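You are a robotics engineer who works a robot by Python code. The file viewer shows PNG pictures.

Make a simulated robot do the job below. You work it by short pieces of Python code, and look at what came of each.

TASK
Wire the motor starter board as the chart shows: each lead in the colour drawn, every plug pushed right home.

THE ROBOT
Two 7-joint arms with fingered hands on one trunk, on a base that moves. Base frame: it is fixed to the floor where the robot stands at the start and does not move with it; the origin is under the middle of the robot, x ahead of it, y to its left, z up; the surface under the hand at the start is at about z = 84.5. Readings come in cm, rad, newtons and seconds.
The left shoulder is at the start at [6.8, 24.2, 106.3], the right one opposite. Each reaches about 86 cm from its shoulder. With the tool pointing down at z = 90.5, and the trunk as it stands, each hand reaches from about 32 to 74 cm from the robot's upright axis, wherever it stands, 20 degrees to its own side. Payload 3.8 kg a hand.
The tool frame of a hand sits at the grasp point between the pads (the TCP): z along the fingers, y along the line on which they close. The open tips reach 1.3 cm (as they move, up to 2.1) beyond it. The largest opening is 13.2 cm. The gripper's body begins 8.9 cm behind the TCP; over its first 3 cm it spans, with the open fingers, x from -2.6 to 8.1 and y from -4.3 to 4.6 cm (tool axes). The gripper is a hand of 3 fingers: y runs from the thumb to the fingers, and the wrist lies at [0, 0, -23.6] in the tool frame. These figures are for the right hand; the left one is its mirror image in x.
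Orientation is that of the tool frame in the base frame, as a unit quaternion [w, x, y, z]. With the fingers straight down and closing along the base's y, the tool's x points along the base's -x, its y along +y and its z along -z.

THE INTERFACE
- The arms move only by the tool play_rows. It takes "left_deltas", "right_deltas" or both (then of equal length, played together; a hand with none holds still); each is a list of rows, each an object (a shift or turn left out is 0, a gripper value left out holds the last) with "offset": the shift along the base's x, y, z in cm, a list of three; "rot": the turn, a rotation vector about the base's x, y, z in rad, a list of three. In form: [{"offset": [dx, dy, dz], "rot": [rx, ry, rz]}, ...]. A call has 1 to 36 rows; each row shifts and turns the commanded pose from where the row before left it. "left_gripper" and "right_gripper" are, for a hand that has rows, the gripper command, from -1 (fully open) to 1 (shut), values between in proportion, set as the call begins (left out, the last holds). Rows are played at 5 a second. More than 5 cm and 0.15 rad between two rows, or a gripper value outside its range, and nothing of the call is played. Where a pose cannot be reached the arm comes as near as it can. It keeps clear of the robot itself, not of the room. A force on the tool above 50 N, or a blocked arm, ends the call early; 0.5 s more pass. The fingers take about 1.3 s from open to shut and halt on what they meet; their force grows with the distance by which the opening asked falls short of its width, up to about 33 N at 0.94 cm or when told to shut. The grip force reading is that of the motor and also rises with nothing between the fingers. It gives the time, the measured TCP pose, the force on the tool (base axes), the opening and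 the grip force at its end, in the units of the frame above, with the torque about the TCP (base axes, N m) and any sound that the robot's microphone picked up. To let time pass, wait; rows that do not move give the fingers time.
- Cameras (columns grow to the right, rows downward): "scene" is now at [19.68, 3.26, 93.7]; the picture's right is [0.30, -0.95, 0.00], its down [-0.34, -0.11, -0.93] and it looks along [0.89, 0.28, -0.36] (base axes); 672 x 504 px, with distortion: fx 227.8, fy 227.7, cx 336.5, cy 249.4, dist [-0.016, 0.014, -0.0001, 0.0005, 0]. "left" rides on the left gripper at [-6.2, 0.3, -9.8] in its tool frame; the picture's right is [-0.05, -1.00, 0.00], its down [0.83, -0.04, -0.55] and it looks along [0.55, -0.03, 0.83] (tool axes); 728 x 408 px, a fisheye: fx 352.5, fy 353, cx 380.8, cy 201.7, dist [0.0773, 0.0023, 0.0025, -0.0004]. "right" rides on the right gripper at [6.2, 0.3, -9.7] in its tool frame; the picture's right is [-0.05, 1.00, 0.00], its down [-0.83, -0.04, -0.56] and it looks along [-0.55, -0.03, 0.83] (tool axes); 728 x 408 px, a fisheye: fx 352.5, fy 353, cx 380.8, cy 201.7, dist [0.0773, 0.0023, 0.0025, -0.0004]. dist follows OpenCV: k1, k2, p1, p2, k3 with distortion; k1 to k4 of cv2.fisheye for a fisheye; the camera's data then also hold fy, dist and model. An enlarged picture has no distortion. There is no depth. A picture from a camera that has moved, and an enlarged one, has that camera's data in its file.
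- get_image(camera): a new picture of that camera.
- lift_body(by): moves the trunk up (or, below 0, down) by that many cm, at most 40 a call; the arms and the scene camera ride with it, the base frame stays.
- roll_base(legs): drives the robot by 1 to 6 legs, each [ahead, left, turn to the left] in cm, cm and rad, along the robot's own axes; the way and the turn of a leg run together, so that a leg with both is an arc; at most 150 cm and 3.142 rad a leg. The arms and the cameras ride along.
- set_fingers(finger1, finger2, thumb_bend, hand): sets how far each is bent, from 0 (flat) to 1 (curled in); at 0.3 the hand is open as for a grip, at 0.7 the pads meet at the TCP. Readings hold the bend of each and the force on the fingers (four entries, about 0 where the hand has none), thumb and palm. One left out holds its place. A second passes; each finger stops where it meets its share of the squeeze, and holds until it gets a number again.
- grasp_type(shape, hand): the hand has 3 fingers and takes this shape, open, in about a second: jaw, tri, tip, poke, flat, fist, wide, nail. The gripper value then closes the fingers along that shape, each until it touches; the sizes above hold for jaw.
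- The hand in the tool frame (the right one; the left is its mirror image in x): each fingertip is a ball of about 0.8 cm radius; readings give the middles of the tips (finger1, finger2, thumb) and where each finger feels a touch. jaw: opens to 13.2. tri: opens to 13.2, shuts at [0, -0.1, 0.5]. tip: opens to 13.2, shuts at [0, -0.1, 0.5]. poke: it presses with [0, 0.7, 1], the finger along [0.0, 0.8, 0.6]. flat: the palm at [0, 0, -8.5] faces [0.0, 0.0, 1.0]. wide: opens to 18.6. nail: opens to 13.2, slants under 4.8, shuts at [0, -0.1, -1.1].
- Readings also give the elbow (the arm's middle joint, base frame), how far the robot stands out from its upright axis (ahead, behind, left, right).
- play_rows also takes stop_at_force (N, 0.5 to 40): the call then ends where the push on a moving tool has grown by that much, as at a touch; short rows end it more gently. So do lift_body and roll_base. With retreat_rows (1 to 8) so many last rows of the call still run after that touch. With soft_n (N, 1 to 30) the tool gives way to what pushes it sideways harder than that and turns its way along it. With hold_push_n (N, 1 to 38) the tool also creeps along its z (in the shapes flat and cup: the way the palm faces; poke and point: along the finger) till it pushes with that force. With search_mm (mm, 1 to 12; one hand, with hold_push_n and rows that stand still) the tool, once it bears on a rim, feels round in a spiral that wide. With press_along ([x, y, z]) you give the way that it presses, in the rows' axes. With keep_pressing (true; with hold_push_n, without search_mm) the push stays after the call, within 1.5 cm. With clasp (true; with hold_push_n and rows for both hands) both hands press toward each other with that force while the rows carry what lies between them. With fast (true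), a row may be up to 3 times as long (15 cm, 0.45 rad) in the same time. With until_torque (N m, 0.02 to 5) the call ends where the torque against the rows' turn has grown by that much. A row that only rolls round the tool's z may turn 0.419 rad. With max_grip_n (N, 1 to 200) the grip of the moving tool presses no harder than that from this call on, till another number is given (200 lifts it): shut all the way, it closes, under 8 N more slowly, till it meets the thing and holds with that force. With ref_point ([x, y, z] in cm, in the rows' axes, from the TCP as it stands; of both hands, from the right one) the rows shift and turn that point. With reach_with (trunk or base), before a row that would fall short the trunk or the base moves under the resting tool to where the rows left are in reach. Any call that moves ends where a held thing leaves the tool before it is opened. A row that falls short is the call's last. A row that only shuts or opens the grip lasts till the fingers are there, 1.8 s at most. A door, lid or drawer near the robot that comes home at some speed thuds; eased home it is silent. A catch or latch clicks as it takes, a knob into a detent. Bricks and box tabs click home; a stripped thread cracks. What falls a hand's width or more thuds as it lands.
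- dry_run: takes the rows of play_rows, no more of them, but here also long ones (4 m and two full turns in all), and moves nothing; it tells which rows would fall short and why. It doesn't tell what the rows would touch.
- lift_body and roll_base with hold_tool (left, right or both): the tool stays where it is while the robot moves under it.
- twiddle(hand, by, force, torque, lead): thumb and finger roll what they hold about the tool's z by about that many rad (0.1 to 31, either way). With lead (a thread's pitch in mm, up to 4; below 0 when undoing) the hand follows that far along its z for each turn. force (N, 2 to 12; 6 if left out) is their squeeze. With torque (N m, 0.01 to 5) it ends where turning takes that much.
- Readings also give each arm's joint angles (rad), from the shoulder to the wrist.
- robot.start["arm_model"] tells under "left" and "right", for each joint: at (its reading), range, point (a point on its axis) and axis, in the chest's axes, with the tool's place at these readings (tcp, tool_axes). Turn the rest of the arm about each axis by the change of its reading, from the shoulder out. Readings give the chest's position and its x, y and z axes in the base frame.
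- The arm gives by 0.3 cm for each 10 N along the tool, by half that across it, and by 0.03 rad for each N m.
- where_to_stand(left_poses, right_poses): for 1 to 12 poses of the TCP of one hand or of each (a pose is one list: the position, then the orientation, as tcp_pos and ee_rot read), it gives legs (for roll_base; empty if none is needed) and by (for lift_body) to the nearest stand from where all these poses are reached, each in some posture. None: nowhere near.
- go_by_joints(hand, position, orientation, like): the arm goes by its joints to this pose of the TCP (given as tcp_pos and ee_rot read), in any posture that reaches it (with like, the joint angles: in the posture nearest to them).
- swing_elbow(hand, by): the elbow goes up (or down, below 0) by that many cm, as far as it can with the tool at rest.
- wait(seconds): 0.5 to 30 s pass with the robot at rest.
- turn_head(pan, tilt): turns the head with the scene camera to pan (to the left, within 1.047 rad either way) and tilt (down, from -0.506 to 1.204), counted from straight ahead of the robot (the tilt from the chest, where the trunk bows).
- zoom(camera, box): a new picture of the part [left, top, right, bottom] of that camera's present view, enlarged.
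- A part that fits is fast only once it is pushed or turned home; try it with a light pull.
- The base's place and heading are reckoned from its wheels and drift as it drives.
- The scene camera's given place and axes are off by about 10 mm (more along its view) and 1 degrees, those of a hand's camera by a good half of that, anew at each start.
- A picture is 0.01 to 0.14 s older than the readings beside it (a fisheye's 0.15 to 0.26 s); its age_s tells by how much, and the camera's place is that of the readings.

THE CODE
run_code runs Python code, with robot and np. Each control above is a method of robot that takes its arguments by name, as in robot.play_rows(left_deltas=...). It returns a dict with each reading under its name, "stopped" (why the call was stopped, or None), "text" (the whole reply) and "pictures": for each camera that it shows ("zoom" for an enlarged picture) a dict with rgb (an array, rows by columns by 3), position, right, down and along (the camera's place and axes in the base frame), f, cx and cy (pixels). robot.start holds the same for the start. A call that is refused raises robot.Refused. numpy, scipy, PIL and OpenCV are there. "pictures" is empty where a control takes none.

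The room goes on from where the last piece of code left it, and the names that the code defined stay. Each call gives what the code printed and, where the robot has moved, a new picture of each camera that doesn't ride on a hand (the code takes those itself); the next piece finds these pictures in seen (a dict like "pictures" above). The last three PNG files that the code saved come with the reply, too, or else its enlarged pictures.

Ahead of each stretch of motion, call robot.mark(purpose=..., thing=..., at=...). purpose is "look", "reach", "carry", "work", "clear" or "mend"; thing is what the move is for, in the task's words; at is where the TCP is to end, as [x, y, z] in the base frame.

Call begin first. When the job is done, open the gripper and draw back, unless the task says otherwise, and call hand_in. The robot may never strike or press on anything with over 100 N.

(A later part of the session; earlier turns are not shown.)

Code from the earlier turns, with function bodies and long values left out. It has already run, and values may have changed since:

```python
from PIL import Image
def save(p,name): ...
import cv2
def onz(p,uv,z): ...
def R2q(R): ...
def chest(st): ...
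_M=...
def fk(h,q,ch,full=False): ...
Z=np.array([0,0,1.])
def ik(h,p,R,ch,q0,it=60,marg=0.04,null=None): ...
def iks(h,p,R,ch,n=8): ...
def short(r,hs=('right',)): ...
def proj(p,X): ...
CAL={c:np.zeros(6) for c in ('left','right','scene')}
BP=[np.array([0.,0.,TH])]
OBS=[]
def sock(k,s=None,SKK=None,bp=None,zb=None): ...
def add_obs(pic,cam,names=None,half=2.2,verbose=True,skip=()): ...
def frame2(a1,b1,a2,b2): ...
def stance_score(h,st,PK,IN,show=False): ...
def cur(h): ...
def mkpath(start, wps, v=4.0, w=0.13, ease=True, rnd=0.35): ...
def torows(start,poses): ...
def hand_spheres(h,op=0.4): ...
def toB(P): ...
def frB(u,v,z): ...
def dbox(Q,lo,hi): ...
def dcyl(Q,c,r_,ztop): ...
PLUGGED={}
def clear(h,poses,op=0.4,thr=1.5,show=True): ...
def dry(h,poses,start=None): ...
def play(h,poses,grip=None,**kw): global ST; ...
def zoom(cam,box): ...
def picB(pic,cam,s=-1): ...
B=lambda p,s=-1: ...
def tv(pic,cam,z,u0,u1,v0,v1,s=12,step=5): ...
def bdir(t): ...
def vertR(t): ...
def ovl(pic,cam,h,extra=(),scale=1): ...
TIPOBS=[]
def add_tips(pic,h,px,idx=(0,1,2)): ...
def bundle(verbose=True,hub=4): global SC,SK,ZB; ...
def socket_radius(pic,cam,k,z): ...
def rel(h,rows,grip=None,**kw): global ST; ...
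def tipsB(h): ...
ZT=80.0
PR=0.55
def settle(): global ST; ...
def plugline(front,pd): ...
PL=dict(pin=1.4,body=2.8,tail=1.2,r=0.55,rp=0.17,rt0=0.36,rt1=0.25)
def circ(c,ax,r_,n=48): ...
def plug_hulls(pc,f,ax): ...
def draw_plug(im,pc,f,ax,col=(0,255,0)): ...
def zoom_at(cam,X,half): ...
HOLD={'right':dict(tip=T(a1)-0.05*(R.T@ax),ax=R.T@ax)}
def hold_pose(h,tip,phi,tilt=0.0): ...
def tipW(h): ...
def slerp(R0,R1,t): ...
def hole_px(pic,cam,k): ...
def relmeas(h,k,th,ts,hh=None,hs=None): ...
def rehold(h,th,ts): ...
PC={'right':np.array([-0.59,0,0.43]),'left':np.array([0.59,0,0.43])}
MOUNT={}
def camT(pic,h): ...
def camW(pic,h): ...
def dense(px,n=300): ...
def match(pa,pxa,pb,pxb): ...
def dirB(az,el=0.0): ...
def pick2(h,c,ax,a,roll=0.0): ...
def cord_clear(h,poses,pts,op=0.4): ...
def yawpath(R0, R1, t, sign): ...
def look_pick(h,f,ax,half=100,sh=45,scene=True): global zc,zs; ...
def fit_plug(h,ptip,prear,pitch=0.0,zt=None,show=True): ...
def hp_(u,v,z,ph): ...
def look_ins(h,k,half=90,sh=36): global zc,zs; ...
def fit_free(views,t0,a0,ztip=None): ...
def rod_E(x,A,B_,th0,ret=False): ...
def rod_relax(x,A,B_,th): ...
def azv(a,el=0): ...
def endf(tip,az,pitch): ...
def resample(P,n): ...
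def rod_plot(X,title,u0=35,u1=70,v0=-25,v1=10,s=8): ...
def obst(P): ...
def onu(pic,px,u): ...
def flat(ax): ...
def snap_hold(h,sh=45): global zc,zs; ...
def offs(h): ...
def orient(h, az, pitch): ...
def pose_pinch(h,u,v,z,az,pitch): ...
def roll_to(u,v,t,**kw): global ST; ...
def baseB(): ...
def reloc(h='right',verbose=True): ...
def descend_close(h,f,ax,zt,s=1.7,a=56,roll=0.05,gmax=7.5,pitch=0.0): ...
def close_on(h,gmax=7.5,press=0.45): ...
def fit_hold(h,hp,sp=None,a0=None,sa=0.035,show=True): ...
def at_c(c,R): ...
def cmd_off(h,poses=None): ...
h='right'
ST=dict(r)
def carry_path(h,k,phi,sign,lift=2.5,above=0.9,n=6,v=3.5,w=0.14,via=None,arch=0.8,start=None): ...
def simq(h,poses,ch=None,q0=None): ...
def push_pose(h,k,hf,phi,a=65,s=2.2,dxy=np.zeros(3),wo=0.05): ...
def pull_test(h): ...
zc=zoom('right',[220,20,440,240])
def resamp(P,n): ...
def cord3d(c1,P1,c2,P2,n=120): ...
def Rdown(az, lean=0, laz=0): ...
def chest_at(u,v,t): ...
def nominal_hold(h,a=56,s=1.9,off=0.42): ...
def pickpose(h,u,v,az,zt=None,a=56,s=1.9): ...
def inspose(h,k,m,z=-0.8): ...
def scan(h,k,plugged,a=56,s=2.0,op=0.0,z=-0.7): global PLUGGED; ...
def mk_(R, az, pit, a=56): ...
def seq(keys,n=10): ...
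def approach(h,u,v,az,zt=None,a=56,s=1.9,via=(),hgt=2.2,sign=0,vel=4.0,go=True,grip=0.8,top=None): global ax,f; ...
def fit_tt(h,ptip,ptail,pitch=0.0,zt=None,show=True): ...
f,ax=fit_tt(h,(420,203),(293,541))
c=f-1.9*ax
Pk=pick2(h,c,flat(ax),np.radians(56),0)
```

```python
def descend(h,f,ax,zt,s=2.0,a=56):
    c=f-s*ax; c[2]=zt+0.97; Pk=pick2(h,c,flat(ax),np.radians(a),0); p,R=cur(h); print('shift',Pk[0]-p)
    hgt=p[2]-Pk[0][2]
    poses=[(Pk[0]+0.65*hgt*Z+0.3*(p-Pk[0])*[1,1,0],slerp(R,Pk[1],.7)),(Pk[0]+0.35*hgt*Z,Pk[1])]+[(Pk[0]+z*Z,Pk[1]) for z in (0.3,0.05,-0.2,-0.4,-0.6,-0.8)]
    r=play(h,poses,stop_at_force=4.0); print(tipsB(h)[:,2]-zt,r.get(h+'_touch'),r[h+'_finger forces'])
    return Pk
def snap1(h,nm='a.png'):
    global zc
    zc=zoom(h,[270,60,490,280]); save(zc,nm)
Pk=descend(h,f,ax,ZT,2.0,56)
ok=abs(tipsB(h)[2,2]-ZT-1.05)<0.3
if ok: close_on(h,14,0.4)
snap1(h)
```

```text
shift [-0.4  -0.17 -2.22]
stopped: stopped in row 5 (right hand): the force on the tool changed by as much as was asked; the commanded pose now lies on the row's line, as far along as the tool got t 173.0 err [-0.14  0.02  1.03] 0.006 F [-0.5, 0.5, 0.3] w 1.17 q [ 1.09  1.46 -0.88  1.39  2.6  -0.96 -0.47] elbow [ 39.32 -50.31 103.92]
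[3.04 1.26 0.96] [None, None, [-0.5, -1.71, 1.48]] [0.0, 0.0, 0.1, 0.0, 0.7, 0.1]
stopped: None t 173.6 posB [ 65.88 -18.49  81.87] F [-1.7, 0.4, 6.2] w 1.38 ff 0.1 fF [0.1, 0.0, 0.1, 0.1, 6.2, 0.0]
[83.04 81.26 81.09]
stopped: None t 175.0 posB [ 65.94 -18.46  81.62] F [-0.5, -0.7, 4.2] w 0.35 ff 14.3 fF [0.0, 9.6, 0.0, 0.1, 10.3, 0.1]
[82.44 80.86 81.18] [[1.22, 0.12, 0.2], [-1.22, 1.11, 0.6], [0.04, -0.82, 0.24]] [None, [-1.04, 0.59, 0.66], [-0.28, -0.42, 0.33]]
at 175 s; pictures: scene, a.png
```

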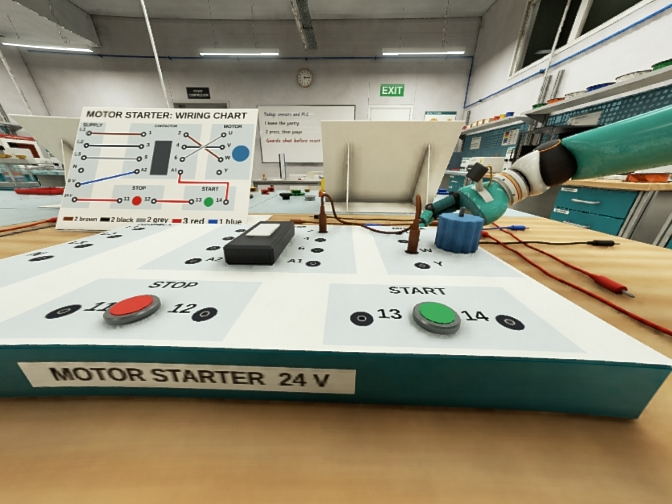

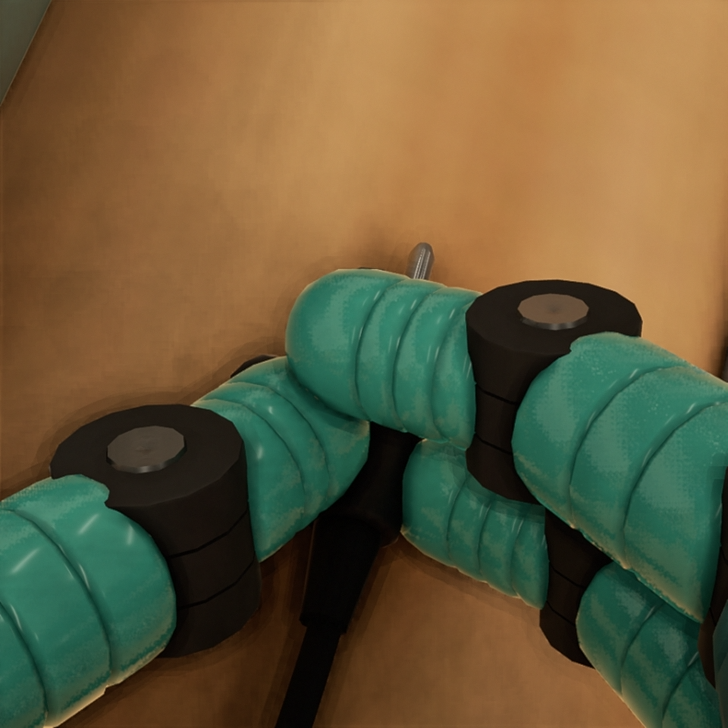

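```python
def carry_wps(h,wps,k=None,m=None,above=0.8,v=4.0,w=0.14,lift=1.5):
    p,R=cur(h); aw=R@HOLD[h]['ax']; az0=np.degrees(np.arctan2(aw[1],aw[0])-BP[-1][2]); pit0=np.degrees(np.arcsin(-aw[2]))
    az0+=360*round((wps[0][3]-az0)/360); c0=toB(p+R@PC[h]+lift*Z)[0]
    K=[np.r_[c0,az0,pit0]]+[np.array(x,float) for x in wps]
    if k is not None:
        P1=hold_pose(h,sock(k)+above*Z,np.radians(m-180)); K.append(np.r_[toB(P1[0]+P1[1]@PC[h])[0],m,90])
    out=[(p+lift*Z,R)]
    for a,b in zip(K[:-1],K[1:]):
        n=max(1,int(np.ceil(max(abs(b[3]-a[3]),abs(b[4]-a[4]))/35)))
        for t in np.linspace(0,1,n+1)[1:]: out.append(pose_pinch(h,*(a+(b-a)*t)))
    poses=mkpath((p,R),out,v=v,w=w,rnd=0.45); print(len(poses),'rows'); clear(h,poses,-0.3); print(dry(h,poses+([(poses[-1][0]-3*Z,poses[-1][1])] if k else []))[:300].split('\n')[0]); return poses
fit_hold(h,{'tip':(424,243),'tail':(323,625)},None,a0=56)
poses=carry_wps(h,[(67,-17,85,90,12),(71,-8,91,100,45),(72,2,93,125,70),(60,-2,96,165,90),(53,0,94.5,178,90)],'4',178)
```

```text
tip [0.78 0.9  3.56] ax [0.51 0.25 0.82] a 55.6 pinch from front 2.12 res [-0.  -0.1  0.1 -0.1 -0.2 -0.2 -0.8  0.2]
tip-axis distances [1.12, 1.36] wedge angle 22.3
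21 rows
clear {'board': (0.65, 'thumb', 0)}
every row is in reach
at 175 s; pictures: scene, a.png
```

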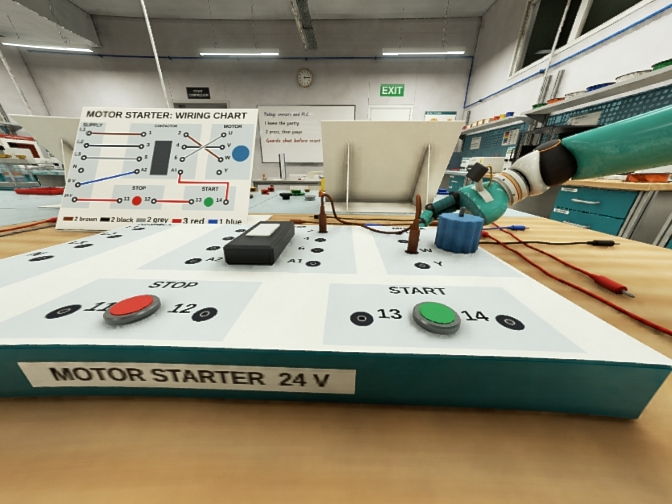

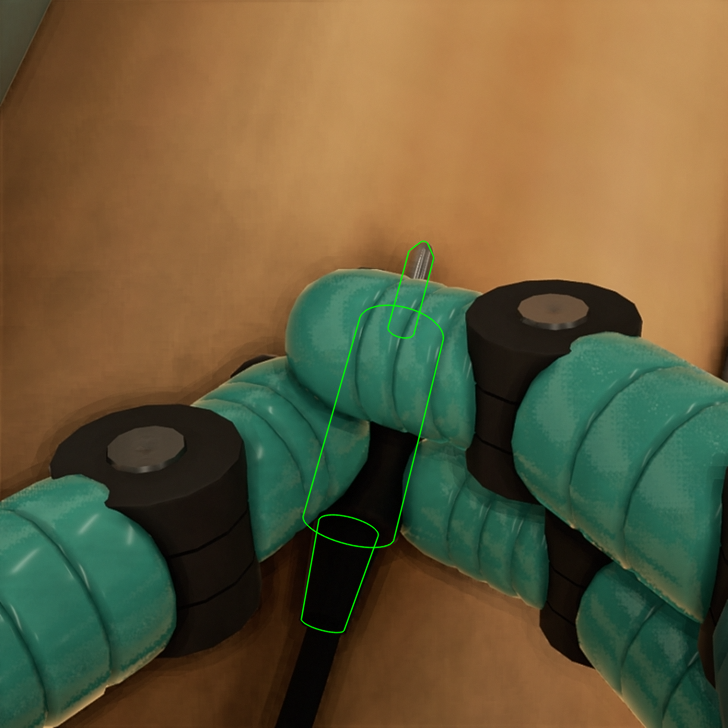

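```python
Hs=dict(HOLD[h])
for hh in ('right','left'):
  for dist in (23,25):
    for b in (-75,-65,-60,-55,-50,-45,-35):
        u,v=np.array([53,0])+(dist+3.3)*np.array([np.cos(np.radians(b)),np.sin(np.radians(b))]); o=[]
        for a in (56,50,45):
            c=clear(hh,[pickpose(hh,u,v,b,None,a,2.0)],0.25,show=False); k=min((k for k in c if k!='table'),key=lambda k:c[k][0]); o.append((k,)+c[k][:2])
        print(hh,dist,b,np.round([u,v],1),o)
def tractrix(path,R0,L=29):
    R=np.array(R0,float); out=[]
    for P in path:
        hgt=max(P[2]-ZT,0); reach=np.sqrt(max((L-P[3])**2-hgt**2,1))-0.12*hgt; d=R-P[:2]; n=np.linalg.norm(d)
        if n>reach: R=P[:2]+d/n*reach; az=np.degrees(np.arctan2(d[1],d[0]))
    return np.round(R,1),round(az)
def tails(h,poses):
    T=[]
    for p,R in poses:
        aw=R@HOLD[h]['ax']; T.append(np.r_[toB(p+R@HOLD[h]['tip']-5.36*aw)[0],3.0*max(-aw[2],0)**2])
    T=np.array(T); return np.array([np.interp(np.linspace(0,len(T)-1,200),np.arange(len(T)),T[:,j]) for j in range(4)]).T
for w in ([(72,-9,88,100,35),(72,1,89,120,60)],[(75,-12,87,90,30),(75,2,89,120,60)],[(75,-12,87,90,30),(75,6,89,120,60)]):
    poses=carry_wps(h,[(67.3,-17,84,90,10)]+w+[(60,-6.5,90.5,160,90),(53.5,-4,89.5,175,90)],'4',178); print(tractrix(tails(h,poses),(65.6,-49.5)))
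```

```text
right 23 -75 [ 59.8 -25.4] [('board', -1.3, 'thumb'), ('board', -1.29, 'thumb'), ('board', -1.28, 'thumb')]
right 23 -65 [ 64.1 -23.8] [('board', -1.73, 'f2'), ('board', -1.51, 'f2'), ('board', -1.36, 'f2')]
right 23 -60 [ 66.2 -22.8] [('board', -1.57, 'f2'), ('board', -1.41, 'f2'), ('board', -1.28, 'f2')]
right 23 -55 [ 68.1 -21.5] [('board', -0.94, 'f2'), ('board', -0.56, 'f2'), ('board', -0.25, 'f2')]
right 23 -50 [ 69.9 -20.1] [('board', 0.22, 'palm'), ('board', 0.81, 'f2'), ('board', 1.13, 'f2')]
right 23 -45 [ 71.6 -18.6] [('board', 0.74, 'palm'), ('board', 1.75, 'palm'), ('board', 2.32, 'f2')]
right 23 -35 [ 74.5 -15.1] [('plug2', 0.75, 'wrist'), ('board', 2.73, 'palm'), ('board', 3.6, 'palm')]
right 25 -75 [ 60.3 -27.3] [('board', -1.27, 'thumb'), ('board', -0.54, 'thumb'), ('board', -0.48, 'thumb')]
right 25 -65 [ 65.  -25.6] [('board', -0.89, 'f2'), ('board', -0.4, 'f2'), ('board', -0.0, 'f2')]
right 25 -60 [ 67.2 -24.5] [('board', -1.02, 'f2'), ('board', -0.71, 'f2'), ('board', -0.4, 'f2')]
right 25 -55 [ 69.2 -23.2] [('board', 0.08, 'f2'), ('board', 0.41, 'f2'), ('board', 0.69, 'f2')]
right 25 -50 [ 71.2 -21.7] [('board', 1.13, 'f2'), ('board', 1.75, 'f2'), ('board', 2.2, 'f2')]
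right 25 -45 [ 73. -20.] [('plug2', 1.32, 'wrist'), ('board', 2.83, 'f2'), ('board', 3.44, 'f2')]
right 25 -35 [ 76.2 -16.2] [('plug2', 1.02, 'wrist'), ('plug2', 3.34, 'wrist'), ('board', 4.95, 'palm')]
left 23 -75 [ 59.8 -25.4] [('board', -3.62, 'thumb'), ('board', -3.34, 'thumb'), ('board', -2.94, 'thumb')]
left 23 -65 [ 64.1 -23.8] [('board', -3.83, 'thumb'), ('board', -3.34, 'thumb'), ('board', -2.94, 'thumb')]
left 23 -60 [ 66.2 -22.8] [('board', -3.83, 'thumb'), ('board', -3.34, 'thumb'), ('board', -2.94, 'thumb')]
left 23 -55 [ 68.1 -21.5] [('board', -2.67, 'thumb'), ('board', -2.6, 'thumb'), ('board', -2.51, 'thumb')]
left 23 -50 [ 69.9 -20.1] [('board', -1.82, 'thumb'), ('board', -1.65, 'thumb'), ('board', -1.44, 'thumb')]
left 23 -45 [ 71.6 -18.6] [('board', -1.14, 'thumb'), ('board', -0.34, 'thumb'), ('board', -0.12, 'thumb')]
left 23 -35 [ 74.5 -15.1] [('board', -0.01, 'palm'), ('board', 1.1, 'palm'), ('board', 2.01, 'palm')]
left 25 -75 [ 60.3 -27.3] [('board', -2.59, 'thumb'), ('board', -1.95, 'thumb'), ('board', -1.44, 'thumb')]
left 25 -65 [ 65.  -25.6] [('board', -2.59, 'thumb'), ('board', -2.04, 'thumb'), ('board', -1.9, 'thumb')]
left 25 -60 [ 67.2 -24.5] [('board', -2.62, 'thumb'), ('board', -2.51, 'thumb'), ('board', -2.38, 'thumb')]
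left 25 -55 [ 69.2 -23.2] [('board', -2.05, 'thumb'), ('board', -1.89, 'thumb'), ('board', -1.44, 'thumb')]
left 25 -50 [ 71.2 -21.7] [('board', -1.04, 'thumb'), ('board', -0.36, 'thumb'), ('board', -0.19, 'thumb')]
left 25 -45 [ 73. -20.] [('board', -0.2, 'palm'), ('board', 0.75, 'thumb'), ('board', 1.29, 'thumb')]
left 25 -35 [ 76.2 -16.2] [('board', 1.16, 'palm'), ('board', 2.19, 'palm'), ('board', 3.08, 'palm')]
20 rows
clear {'board': (0.66, 'thumb', 0)}
every row is in reach
(array([ 65.5, -18.6]), -56)
20 rows
clear {'board': (0.65, 'thumb', 0)}
every row is in reach
(array([ 66.7, -17.8]), -52)
20 rows
clear {'board': (0.65, 'thumb', 0)}
right hand would fall short: row 9 (row 9: the arm is stretched; short by 2.3 cm and 0.087 rad; another posture of the arm reaches the last pose; with reach_with the robot looks for a place from which the rows are in reach)
(array([ 68.2, -16.5]), -47)
at 175 s; pictures: scene
```

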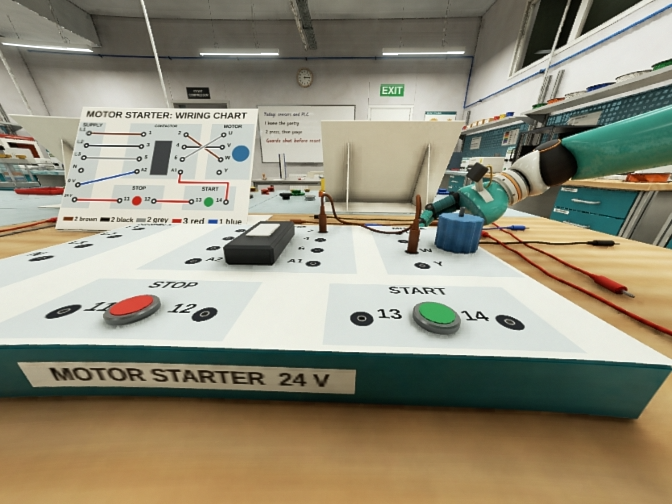

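```python
poses=carry_wps(h,[(67.5,-17,84,90,10),(75,-11,87,92,30),(74.5,3.5,89,120,55),(60,-6.5,90.7,160,90),(53.5,-4,89.7,175,90)],'4',178,v=4.2); print(tractrix(tails(h,poses),(65.6,-49.5)))
if dry(h,poses).startswith('every'):
    robot.mark(purpose='carry',thing='black lead plug to socket 4',at=[float(x) for x in poses[-1][0]])
    r=play(h,poses); settle(); print(ST['right_fingertips'],ST['right_finger forces'],ST.get('right_touch')); look_ins(h,'4')
```

```text
20 rows
clear {'board': (0.65, 'thumb', 0)}
right hand would fall short: row 9 (row 9: the arm is stretched; short by 0.7 cm and 0.035 rad; another posture of the arm reaches the last pose; with reach_with the robot looks for a place from which the rows are in reach)
(array([ 66.9, -17.6]), -52)
at 175 s; pictures: scene
```

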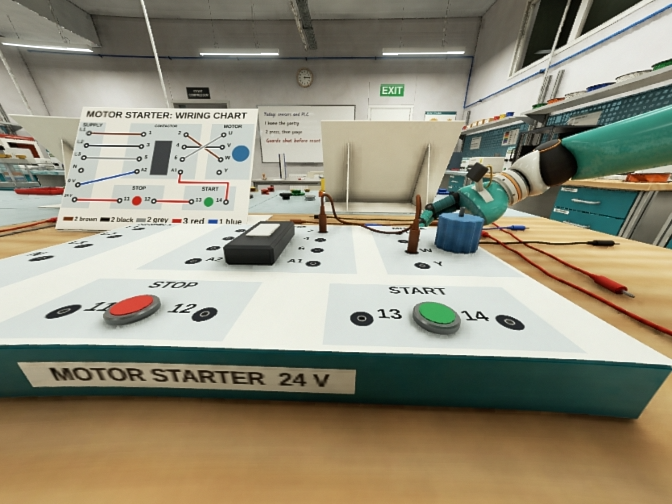

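```python
poses=carry_wps(h,[(67.5,-17,84,90,8),(75.5,-10,86,92,18),(75,5.5,87.5,105,32),(60,-6.5,90.9,155,85),(53.5,-4,89.7,175,90)],'4',178,v=4.2); print(tractrix(tails(h,poses),(65.6,-49.5)))
if dry(h,poses).startswith('every'):
    robot.mark(purpose='carry',thing='black lead plug to socket 4',at=[float(x) for x in poses[-1][0]])
    r=play(h,poses); settle(); print(ST['right_fingertips'],ST['right_finger forces'],ST.get('right_touch')); look_ins(h,'4')
```

```text
22 rows
clear {'board': (0.63, 'thumb', 0)}
every row is in reach
(array([ 66.6, -17.8]), -53)
stopped: stopped in row 7 (right hand): the held thing left the tool; the commanded pose is now the measured one t 176.7 err [24.1  -0.74 -1.98] 1.835 F [0.2, -0.9, 0.5] w 0.03 q [ 1.68  1.02 -1.02  0.85  2.02 -1.35 -0.09] elbow [ 48.68 -34.48 105.66]
[[1.19, 0.21, 0.34], [-1.16, 0.29, 0.27], [0.01, -0.41, 0.13]] [0.0, 0.0, 0.0, 0.1, 0.1, 0.0] None
tip px [377.77 394.61] tail px [254.92 856.06] socket px [-1791.37 -1426.77]
tip px [334.48 289.71] tail px [544.16 215.47] socket px [ 42.26 569.64]
at 178 s; pictures: scene, a.png, b.png
```

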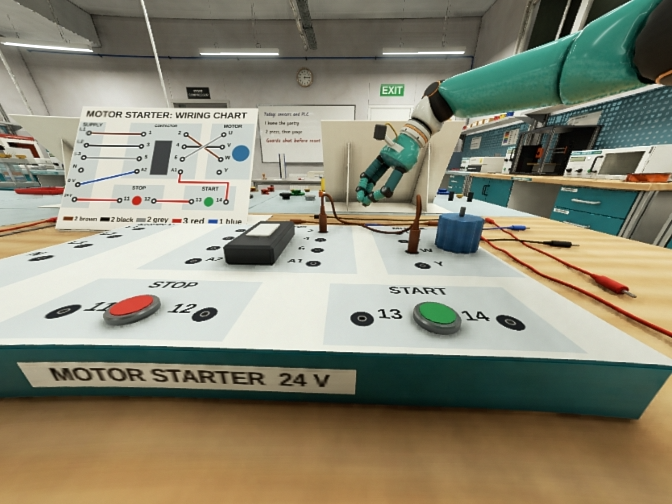

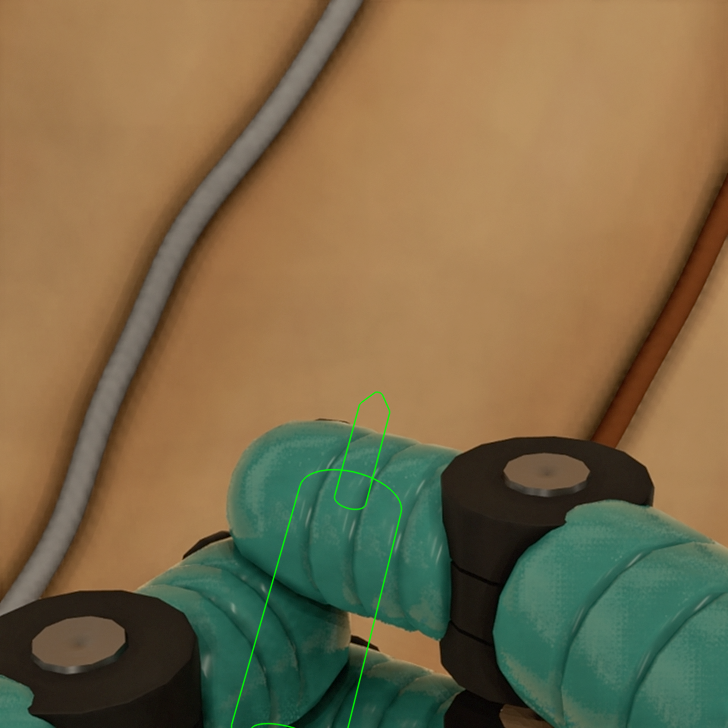

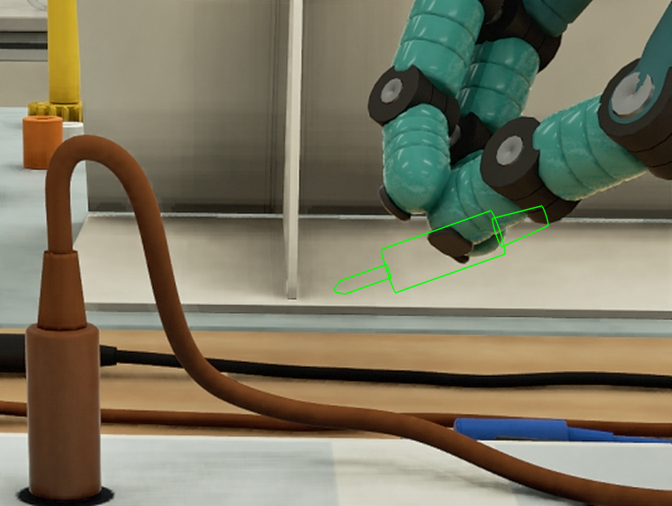

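```python
R_=robot.get_image(camera='right')['pictures']['right']; Image.fromarray(cv2.resize(R_['rgb'],None,fx=1.6,fy=1.6,interpolation=cv2.INTER_CUBIC)).save('a.png')
zs=zoom('scene',[440,170,640,320]); save(zs,'b.png'); print(toB(cur(h)[0]))
```

```text
[[74.62 -8.04 86.84]]
at 178 s; pictures: a.png, b.png
```

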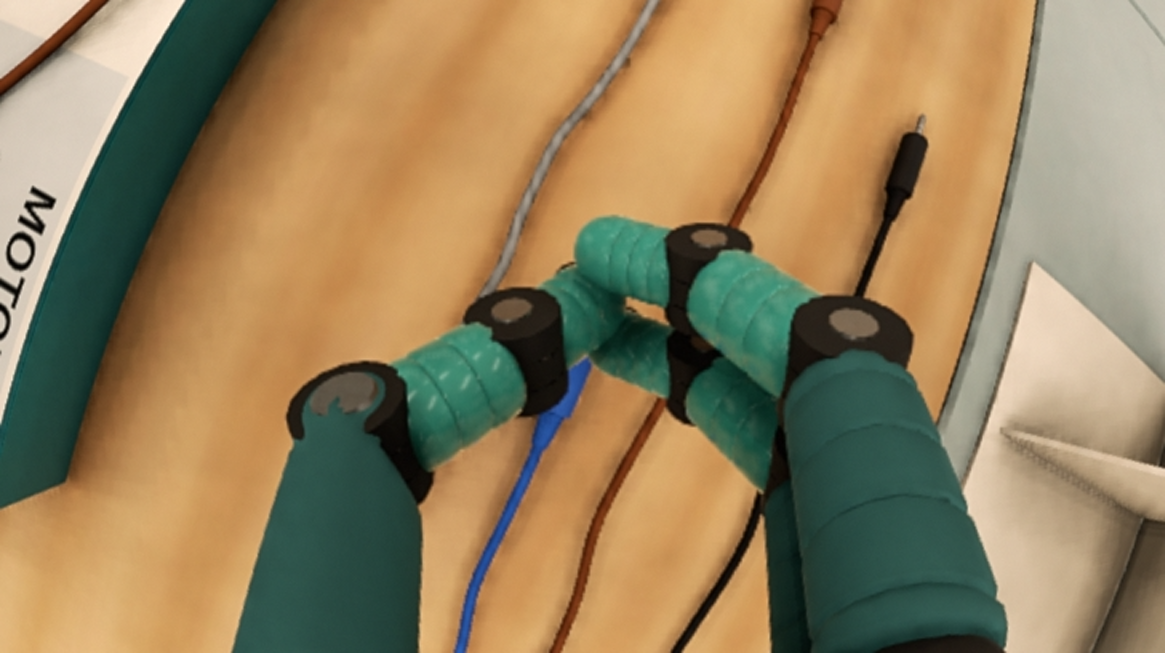

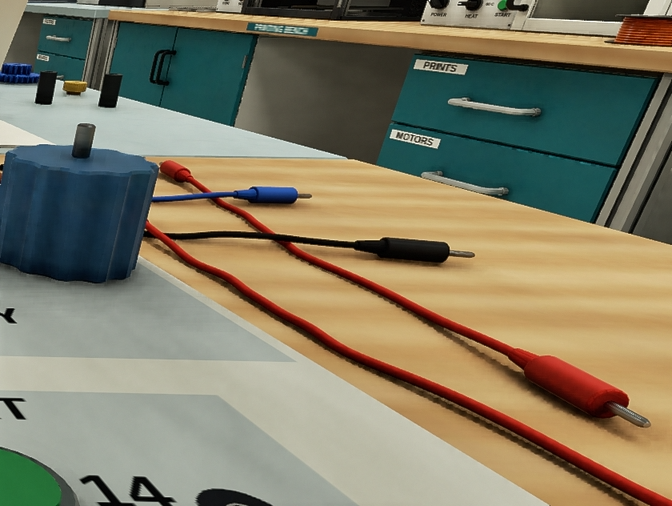

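```python
print(len(TIPOBS)); 
for t in TIPOBS: print(t[0],np.round(t[2],2).tolist(),np.round(t[3],1).tolist())
print([ (o['cam'],o['s'],len(o['names'])) for o in OBS])
zl=zoom('left',[270,60,490,280]); im=zl['rgb'].copy(); pc=camT(zl,'left')
for t in ST['left_fingertips']:
    t=np.array(t); d=t-pc['position']; d/=np.linalg.norm(d); e1=np.cross(d,[0.3,1,0.1]);e1/=np.linalg.norm(e1);e2=np.cross(d,e1)
    pts=proj(pc,[t+0.8*(np.cos(s)*e1+np.sin(s)*e2) for s in np.linspace(0,6.28,40)]); cv2.polylines(im,[np.int32(pts)],True,(255,0,0),1); print(proj(pc,t))
Image.fromarray(im).save('a.png'); print(CAL, ST['left_fingertips'])
```

```text
5
right [[1.18, 2.08, 0.53], [-1.18, 2.07, 0.53], [0.0, -2.26, 0.39]] [[540.0, 319.0], [534.0, 497.0], [172.0, 424.0]]
right [[-0.02, 0.65, 1.12]] [[416.0, 389.0]]
right [[-0.02, 0.65, 1.12]] [[416.0, 389.0]]
right [[-0.02, 0.65, 1.12]] [[416.0, 389.0]]
right [[-0.02, 0.65, 1.12]] [[416.0, 389.0]]
[('right', 0, 16), ('right', 0, 3), ('right', 0, 3), ('right', 0, 10), ('right', 0, 7), ('right', 0, 3), ('left', 0, 13), ('left', 0, 6), ('left', 0, 13), ('scene', 0, 10), ('right', 1, 7), ('scene', 1, 13), ('right', 1, 9), ('right', 1, 7), ('right', 1, 3), ('scene', 1, 13), ('scene', 1, 8), ('right', 1, 8), ('right', 1, 1), ('scene', 2, 13), ('right', 2, 8), ('scene', 3, 12), ('right', 3, 2)]
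[[169.82 448.53]]
[[178.46 631.67]]
[[470.21 561.42]]
{'left': array([ 0.56, -0.38, -1.07,  0.01, -0.  ,  0.01]), 'right': array([ 0.13,  0.16, -0.38,  0.  , -0.  , -0.01]), 'scene': array([ 0.2 , -0.64,  1.5 ,  0.  , -0.01, -0.01])} [[-1.21, 1.52, -1.08], [1.19, 1.54, -1.14], [0.01, -1.64, -1.18]]
at 178 s; pictures: a.png
```

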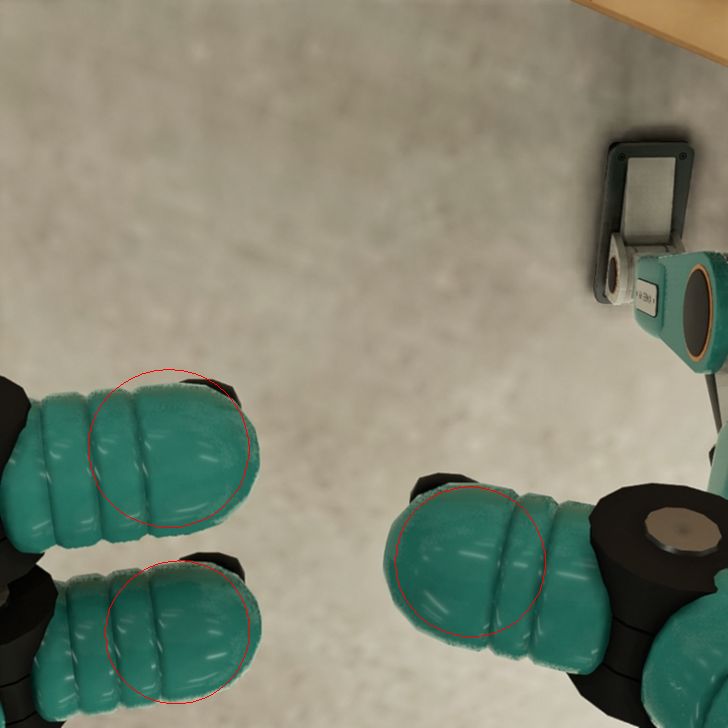

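```python
T_={k:v for k,v in zl.items() if k!='rgb'}; T_['position']=MOUNT['left'][0]; T_['right'],T_['down'],T_['along']=MOUNT['left'][1].T
TIPOBS.append(('left',T_,np.array([[-1.2,1.52,-1.1],[1.2,1.52,-1.1],[0,-1.68,-1.18]]),np.array([[181,459],[190,634],[463,564.]])))
robot.mark(purpose='mend',thing='black lead plug for socket 4',at=[float(x) for x in frB(72,-16,86)])
roll_to(6,-5,0.12,max_grip_n=200) if False else roll_to(6,-5,0.12)
settle(); 
Ss=robot.get_image(camera='scene')['pictures']['scene']; add_obs(Ss,'scene',skip=PLUGGED)
L_=robot.get_image(camera='left')['pictures']['left']; add_obs(L_,'left',skip=PLUGGED); bundle()
print(baseB(),toB(cur('right')[0]),toB(cur('left')[0]))
R_=robot.get_image(camera='right')['pictures']['right']; Image.fromarray(cv2.resize(R_['rgb'],None,fx=1.6,fy=1.6,interpolation=cv2.INTER_CUBIC)).save('a.png')
Image.fromarray(cv2.resize(L_['rgb'],None,fx=1.6,fy=1.6,interpolation=cv2.INTER_CUBIC)).save('b.png')
```

```text
roll None 179.5 baseB [ 5.99 -4.76  0.12]
scene {'14': [-0.04, 0.02], 'Y': [-0.06, 0.03], 'A1': [-0.07, 0.03], '6': [-0.07, 0.04], '4': [-0.05, 0.05], 'A2': [-0.09, 0.04], '13': [-0.05, 0.02]}
left {'14': [0.13, -0.43], 'Y': [0.16, -0.36], 'A1': [0.09, -0.25], '6': [0.1, -0.23], '4': [0.12, -0.22], 'A2': [0.03, -0.16], '5': [0.04, -0.15], '3': [0.05, -0.14], 'N': [-0.04, -0.1], '0V': [-0.05, -0.1], '24V': [-0.05, -0.11], '11': [-0.01, -0.17], '12': [0.03, -0.22], '13': [0.08, -0.31]}
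SC 0.9995 ZB 84.501 +- 0.05 BP [0.635, -0.253, 0.298] {'left': [0.554, -0.42, -1.095, 0.006, -0.002, 0.005], 'right': [0.141, 0.162, -0.38, 0.002, -0.002, -0.011], 'scene': [0.171, -0.631, 1.503, 0.0, -0.01, -0.012]}
rms [0.6, 0.5, 0.4, 0.5, 0.6, 0.3, 0.6, 0.2, 0.6, 0.8, 0.6, 0.7, 0.6, 0.2, 0.3, 0.4]
[ 6.02 -4.81  0.12] [[ 77.25 -21.5   86.97]] [[ 39.75  44.39 117.23]]
at 180 s; pictures: scene, a.png, b.png
```

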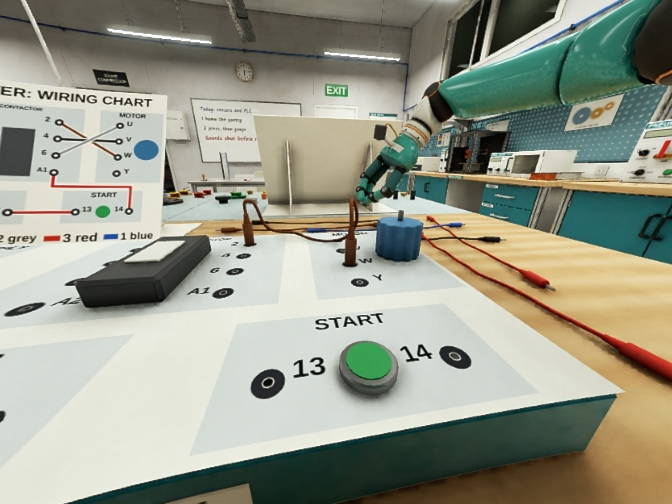

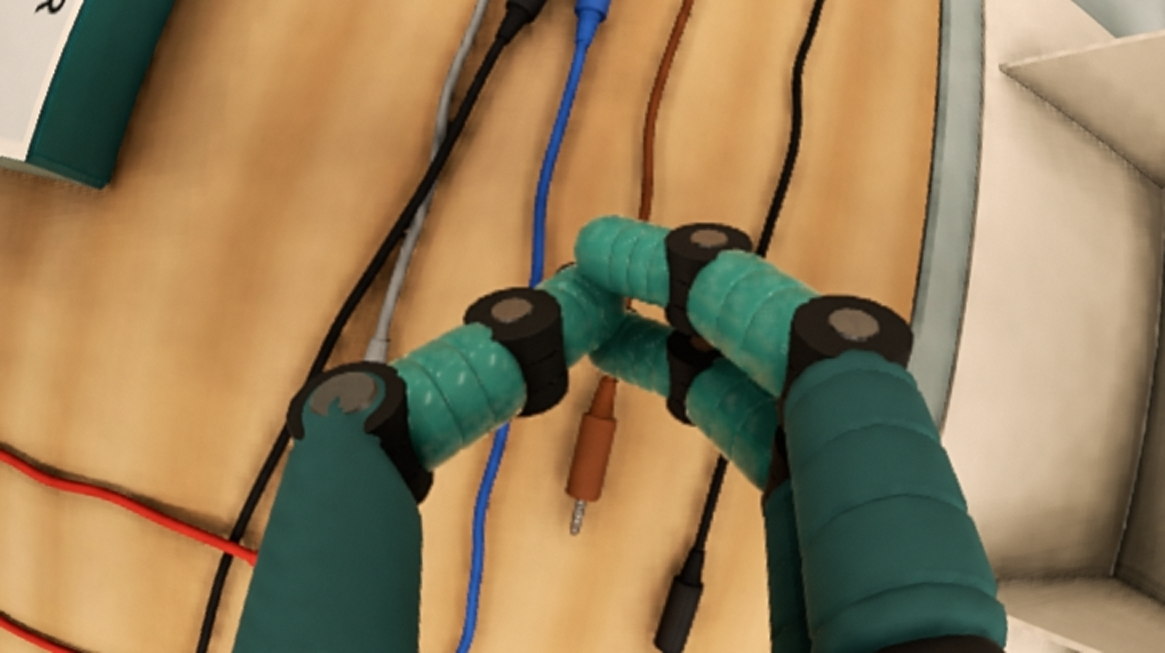

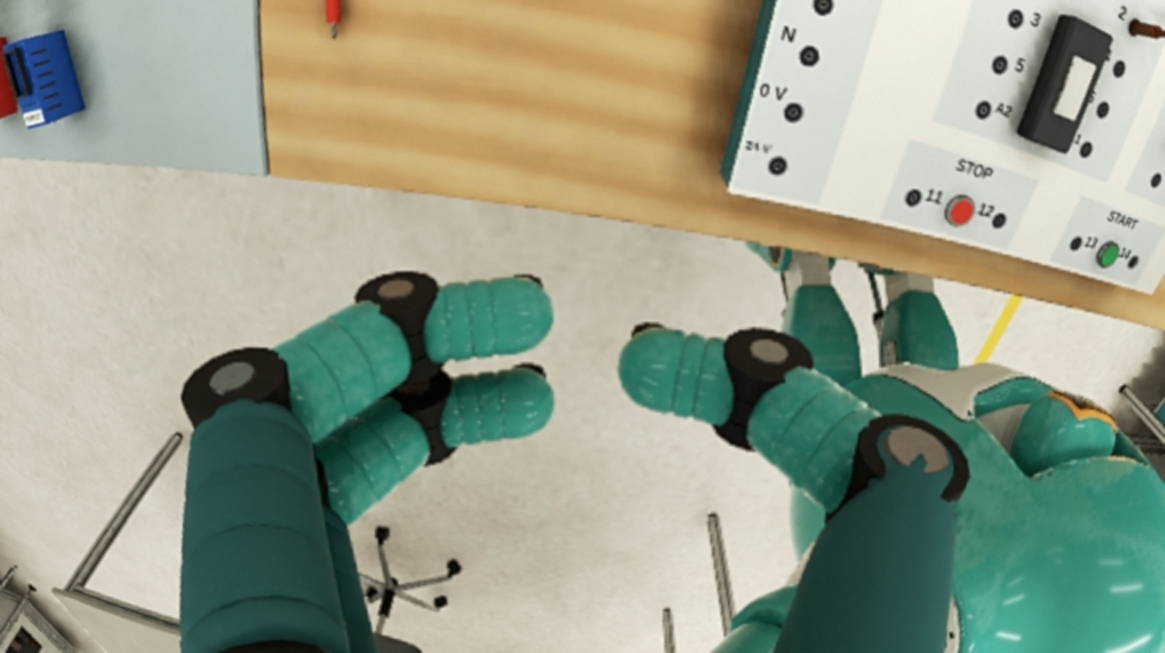

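```python
import time
Image.fromarray(np.array(tv(R_,'right',ZT+0.4,58,88,-52,-2,20))).save('a.png')
zs=zoom_at('scene',frB(74,-8,81),60); save(zs,'b.png')
```

```text
at 180 s; pictures: a.png, b.png
```

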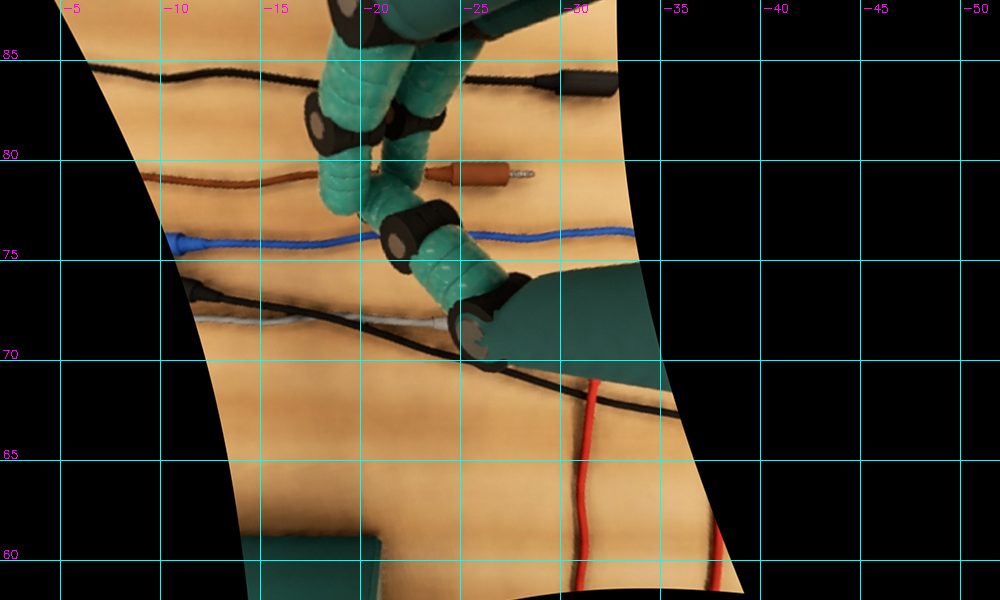

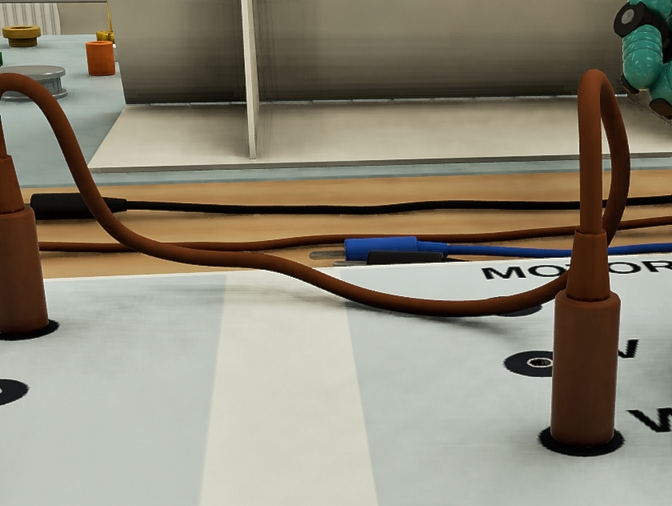

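```python
def scan2(h,k,plugged,a=65,s=2.2,op=0.2):
    old=dict(PLUGGED); PLUGGED.update({x:'x' for x in plugged}); out=[]
    for m in range(0,360,15):
        o=clear(h,[push_pose(h,k,0.0,np.radians(m-180),a,s)],op,show=False); out.append(min(x[0] for n,x in o.items() if n not in('board','table','plug'+k)))
    PLUGGED.clear(); PLUGGED.update(old); print(h[0],k.ljust(3),' '.join(('%4.1f'%min(v,3)) for v in out))
print('     ',' '.join('%4d'%m for m in range(0,360,15)))
for k,pl in (('U',[]),('6',['U']),('V',['U','6']),('4',['U','6','V'])): scan2('right',k,pl)
def Rnail(az,pitch=0):
    # left hand, plug along -x (nose), nose azimuth az, nose-up pitch
    return frame2([-1.,0,0],[0,0,-1.],dirB(np.radians(az),np.radians(pitch)),dirB(np.radians(az),np.radians(pitch+90)))
PN_=np.array([0,-0.05,-0.6])
def nailpose(u,v,z,az,pitch=0): R=Rnail(az,pitch); return frB(u,v,z)-R@PN_,R
P0=nailpose(72.9,8.55,83.2,90); p,R=cur('left'); print(np.degrees(np.arctan2(-R[1,0],-R[0,0])-BP[-1][2]),ST['left_joint angles'],_M['left']['rg'].T)
posesL=mkpath((p,R),[(frB(60,13,101),slerp(R,P0[1],.65)),(P0[0]+7*Z-1.0*bdir(0),P0[1]),P0],v=4.5); print(len(posesL)); clear('left',posesL+[(P0[0]-2.6*Z,P0[1])],0.9,thr=3); print(dry('left',posesL+[(P0[0]-2.8*Z,P0[1])])[:200]); print(simq('left',posesL))
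```

```text
0   15   30   45   60   75   90  105  120  135  150  165  180  195  210  225  240  255  270  285  300  315  330  345
r U    3.0  3.0  3.0  3.0  3.0  2.9  2.9  2.7  2.2  2.0  2.1  2.5  2.3  1.2  0.8  0.8 -0.1 -0.2  0.2  1.0  1.6  2.5  3.0  3.0
r 6    1.5  1.2  0.8  1.6  1.0  0.3 -0.1 -0.3 -0.3 -0.1  0.3  0.8  1.1  1.4  2.0  2.4  2.8  2.9  2.9  2.8  2.4  2.0  1.7  1.5
r V   -0.0 -1.0 -1.1 -0.5 -0.5 -0.1 -0.1  0.1  0.7  0.8  0.4  0.3 -0.0 -1.0 -1.1 -0.5 -0.5 -0.8 -1.1 -1.1 -0.8 -0.3  0.1  0.7
r 4   -0.0 -1.0 -1.1 -0.5 -0.5 -0.1 -0.1 -0.3 -0.3 -0.1  0.3  0.8 -0.0 -1.0 -1.1 -0.5 -0.5 -0.1 -0.1  0.1  0.7  1.3  1.5  0.8
6.704750386635829 [0.463, 2.255, 0.393, 1.379, -0.939, 1.986, -1.354] [[-1.15 -0.4  -2.57  0.03 -2.86 -2.01 -3.  ]
 [ 2.97  2.57  2.57  2.51  2.86  2.01  3.  ]]
16
clear {'table': (-1.2, 'f1', 16), 'chart': (0.05, 'cam', 16)}
left hand would fall short: row 7, 8, 9, 10, 11, 12, 13, 14 (row 7: joint 2 at its end (1 is at the shoulder); short by 1.2 cm and 0.017 rad; another posture of the arm reaches the last pose; with rea
(array([-1.11,  2.53,  1.85,  1.53, -1.64,  1.11,  0.89]), np.float64(26.82), np.float64(0.04))
at 180 s; pictures: scene
```

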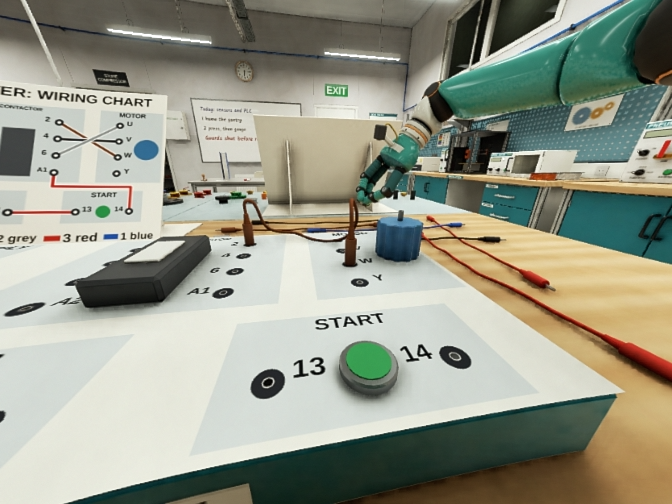

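```python
def seqL(keys,n=8):
    out=[]
    for a,b in zip(keys[:-1],keys[1:]):
        a=np.array(a,float); b=np.array(b,float); out.append([nailpose(*(a+(b-a)*t)) for t in np.linspace(0,1,n+1)[1:]])
    return out
ch=chest(ST); P1=nailpose(68,8,96,90,3)
sols=iks('left',*P1,ch,30); sols=sorted(sols,key=lambda q:q[0])
KL=[(68,8,96,90,3),(72.9,8.5,80.6,90,3),(68,5,100,50,25),(58,-9,122,0,50),(63,0,102,50,25),(67.5,5,80.6,90,0)]
for q in sols[::2]:
    el=toB(fk('left',q,ch,True)[2][3])[0]; o=[]; qq=q
    for seg in seqL(KL): qq,e,mg=simq('left',seg,ch,qq); o.append((float(e),float(mg)))
    print(np.round(q,2),np.round(el),o)
```

```text
[ 1.99  0.48 -0.84  0.9   1.22 -1.95 -2.49] [ 44.  22. 110.] [(0.11, 0.1), (0.02, 0.04), (7.44, 0.04), (5.85, 0.04), (0.0, 0.3)]
[ 2.    0.5  -0.9   0.9  -1.86  1.92  0.66] [ 44.  22. 110.] [(0.1, 0.12), (0.03, 0.07), (0.01, 0.04), (0.02, 0.04), (0.0, 0.07)]
[ 2.01  0.51 -0.92  0.9  -1.84  1.91  0.67] [ 44.  23. 111.] [(0.1, 0.13), (0.03, 0.09), (0.0, 0.04), (0.02, 0.04), (0.0, 0.07)]
[ 2.04  0.53 -1.01  0.9   1.39 -1.87 -2.46] [ 44.  23. 112.] [(0.11, 0.15), (0.02, 0.06), (7.44, 0.04), (5.85, 0.04), (0.0, 0.3)]
[ 2.06  0.54 -1.07  0.9   1.44 -1.84 -2.46] [ 44.  23. 112.] [(0.11, 0.15), (0.02, 0.07), (7.44, 0.04), (5.85, 0.04), (0.0, 0.3)]
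[ 2.11  0.56 -1.19  0.91  1.55 -1.79 -2.45] [ 44.  23. 114.] [(0.11, 0.16), (0.02, 0.08), (7.44, 0.04), (5.85, 0.04), (0.0, 0.3)]
[ 2.17  0.58 -1.36  0.91  1.69 -1.71 -2.46] [ 43.  23. 115.] [(0.11, 0.16), (0.03, 0.1), (7.44, 0.04), (5.85, 0.04), (0.0, 0.3)]
[ 2.22  0.59 -1.47  0.91 -1.36  1.66  0.67] [ 43.  23. 116.] [(0.1, 0.16), (0.03, 0.36), (0.0, 0.22), (0.0, 0.24), (0.0, 0.32)]
[ 2.26 -0.27  1.58  0.91 -1.44 -1.84  2.87] [ 39.   2. 111.] [(1.49, 0.04), (0.56, 0.04), (12.9, 0.04), (9.82, 0.04), (2.6, 0.04)]
[ 2.34 -0.27  1.77  0.91 -1.58 -1.76  2.87] [ 39.   2. 113.] [(1.49, 0.04), (0.56, 0.04), (12.9, 0.04), (9.82, 0.04), (2.6, 0.04)]
[ 2.4   0.57 -1.9   0.9   2.16 -1.48 -2.54] [ 42.  21. 121.] [(0.11, 0.14), (0.03, 0.06), (7.44, 0.04), (5.85, 0.04), (0.0, 0.3)]
at 180 s; pictures: none, as the robot has not moved
```

```python
P1=nailpose(66,8,96,90,3); q1,e=ik('left',*P1,ch,[2.22,0.59,-1.47,0.91,-1.36,1.66,0.67]); q0=np.array(ST['left_joint angles']); print(q1,e)
PS=[fk('left',q0+(q1-q0)*t,ch) for t in np.linspace(0,1,13)]; print(np.round([toB(p)[0] for p,R in PS])); clear('left',PS,0.9,thr=12)
```

```text
[ 2.22  0.66 -1.46  1.07 -1.35  1.65  0.76] 0.000544006228502912
[[ 40.  44. 117.]
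 [ 40.  48. 114.]
 [ 41.  50. 110.]
 [ 43.  50. 106.]
 [ 46.  49. 102.]
 [ 49.  46.  98.]
 [ 53.  41.  95.]
 [ 57.  36.  93.]
 [ 60.  30.  92.]
 [ 62.  24.  92.]
 [ 64.  18.  93.]
 [ 65.  13.  94.]
 [ 66.   8.  95.]]
clear {'table': (10.6, 'f1', 8), 'board': (6.1, 'f1', 8), 'contactor': (10.16, 'f2', 11), 'chart': (5.21, 'thumb', 10), 'plug2': (10.32, 'f2', 12)}
at 180 s; pictures: none, as the robot has not moved
```

```python
def seqR(keys,a=65,n=10):
    out=[]
    for k0,k1 in zip(keys[:-1],keys[1:]):
        k0=np.array(k0,float); k1=np.array(k1,float); seg=[]
        for t in np.linspace(0,1,n+1)[1:]:
            k=k0+(k1-k0)*t; R=mk_(None,k[3],k[4],a); seg.append((frB(*k[:3])-R@PC['right'],R))
        out.append(seg)
    return out
print(toB(fk('right',np.array(ST['right_joint angles']),ch,True)[2][1]),toB(fk('left',q1,ch,True)[2][1]))
for m in (180,240,270,285,300,315):
    q=np.array(ST['right_joint angles']); o=[]
    for seg in seqR([(77,-21,87,84,30),(60,-24,98,(84+m)/2,70),(57,-15,93,m,90),(57,-11.5,86.7,m,90)]): q,e,mg=simq('right',seg,ch,q); o.append((float(e),float(mg)))
    print(m,q,o,np.round(toB(fk('right',q,ch,True)[2][3])[0]))
```

```text
[[ 17.16 -27.59 108.16]] [[ 11.76  19.05 109.2 ]]
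180 [ 1.84  1.08 -1.27  2.21  1.15 -1.56 -0.4 ] [(0.0, 0.22), (0.03, 0.23), (0.01, 0.26)] [ 46. -42. 110.]
240 [ 1.62  1.3  -1.07  2.12  1.46 -1.15 -1.79] [(0.0, 0.24), (0.0, 0.28), (0.01, 0.38)] [ 42. -49. 108.]
270 [ 1.57  1.24 -0.99  1.91  1.73 -1.23 -2.54] [(0.0, 0.23), (0.0, 0.3), (0.01, 0.41)] [ 42. -48. 107.]
285 [ 1.58  1.18 -0.97  1.79  1.82 -1.34 -2.86] [(0.01, 0.21), (0.0, 0.11), (0.01, 0.11)] [ 43. -46. 106.]
300 [ 1.28  0.79 -0.35  1.73  1.49 -1.91 -2.96] [(0.01, 0.2), (1.9, 0.04), (5.34, 0.04)] [ 43. -40.  94.]
315 [ 1.36  0.86 -0.44  1.67  1.66 -1.97 -2.96] [(0.01, 0.19), (6.64, 0.04), (14.04, 0.04)] [ 44. -41.  97.]
at 180 s; pictures: none, as the robot has not moved
```

```python
robot.mark(purpose='reach',thing='grey lead',at=[float(x) for x in nailpose(72.9,8.5,80.6,90,3)[0]])
r=robot.go_by_joints(hand='left',position=[float(x) for x in P1[0]],orientation=R2q(P1[1]),like=[float(x) for x in q1]); ST=dict(r); short(r,('left',))
P0=nailpose(72.6,8.0,83.8,90,3)
posesL=mkpath(cur('left'),[(P0[0]+4*Z,P0[1]),P0],v=3.5); clear('left',posesL,0.9,thr=3); t_=dry('left',posesL+[(P0[0]-3.4*Z,P0[1])]); print(t_[:200])
if t_.startswith('every'):
    play('left',posesL,grip=0.68); settle()
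    ax=bdir(np.radians(90)); f=frB(72.9,11.3,ZT+PR)-1.38*ax; look_pick('left',f,ax,110,scene=False)
    L_=robot.get_image(camera='left')['pictures']['left']; Image.fromarray(cv2.resize(L_['rgb'],None,fx=1.6,fy=1.6,interpolation=cv2.INTER_CUBIC)).save('b.png')
    zs=zoom_at('scene',cur('left')[0]+5*Z,70); save(zs,'c.png')
```

```text
stopped: None clock 184.3
left pos [61.39, 26.73, 95.35] rot [-0.017, 0.805, -0.593, -0.021] F [0.6, -0.4, 0.0] w 1.24 ff 0.1
  tips [[-1.21, 1.52, -1.08], [1.19, 1.54, -1.14], [0.01, -1.64, -1.18]] bend [0.71, 0.71, 0.56] fF [0.1, 0.0, 0.1, 0.0, 0.0, 0.1] q [2.22, 0.663, -1.452, 1.07, -1.356, 1.658, 0.771] elbow [33.91, 36.57, 116.87]
clear {'table': (1.94, 'f2', 5), 'chart': (1.57, 'cam', 5)}
every row is in reach
left fingertips at the last pose, as now bent (base frame): [[65.8, 29.5, 81.0], [66.5, 27.2, 80.9], [69.1, 29.2, 81.1]]
stopped: None t 185.9 err [-0.2   0.07  0.11] 0.008 F [-0.8, 0.1, 0.6] w 1.88 q [ 2.05  0.33 -1.5   0.44 -1.43  1.52  0.42] elbow [ 44.66  16.22 108.17]
hand px tip,rear,tail [380.91 202.24 368.35 492.92 365.33 562.79]
at 186 s; pictures: scene, a.png, b.png, c.png
```

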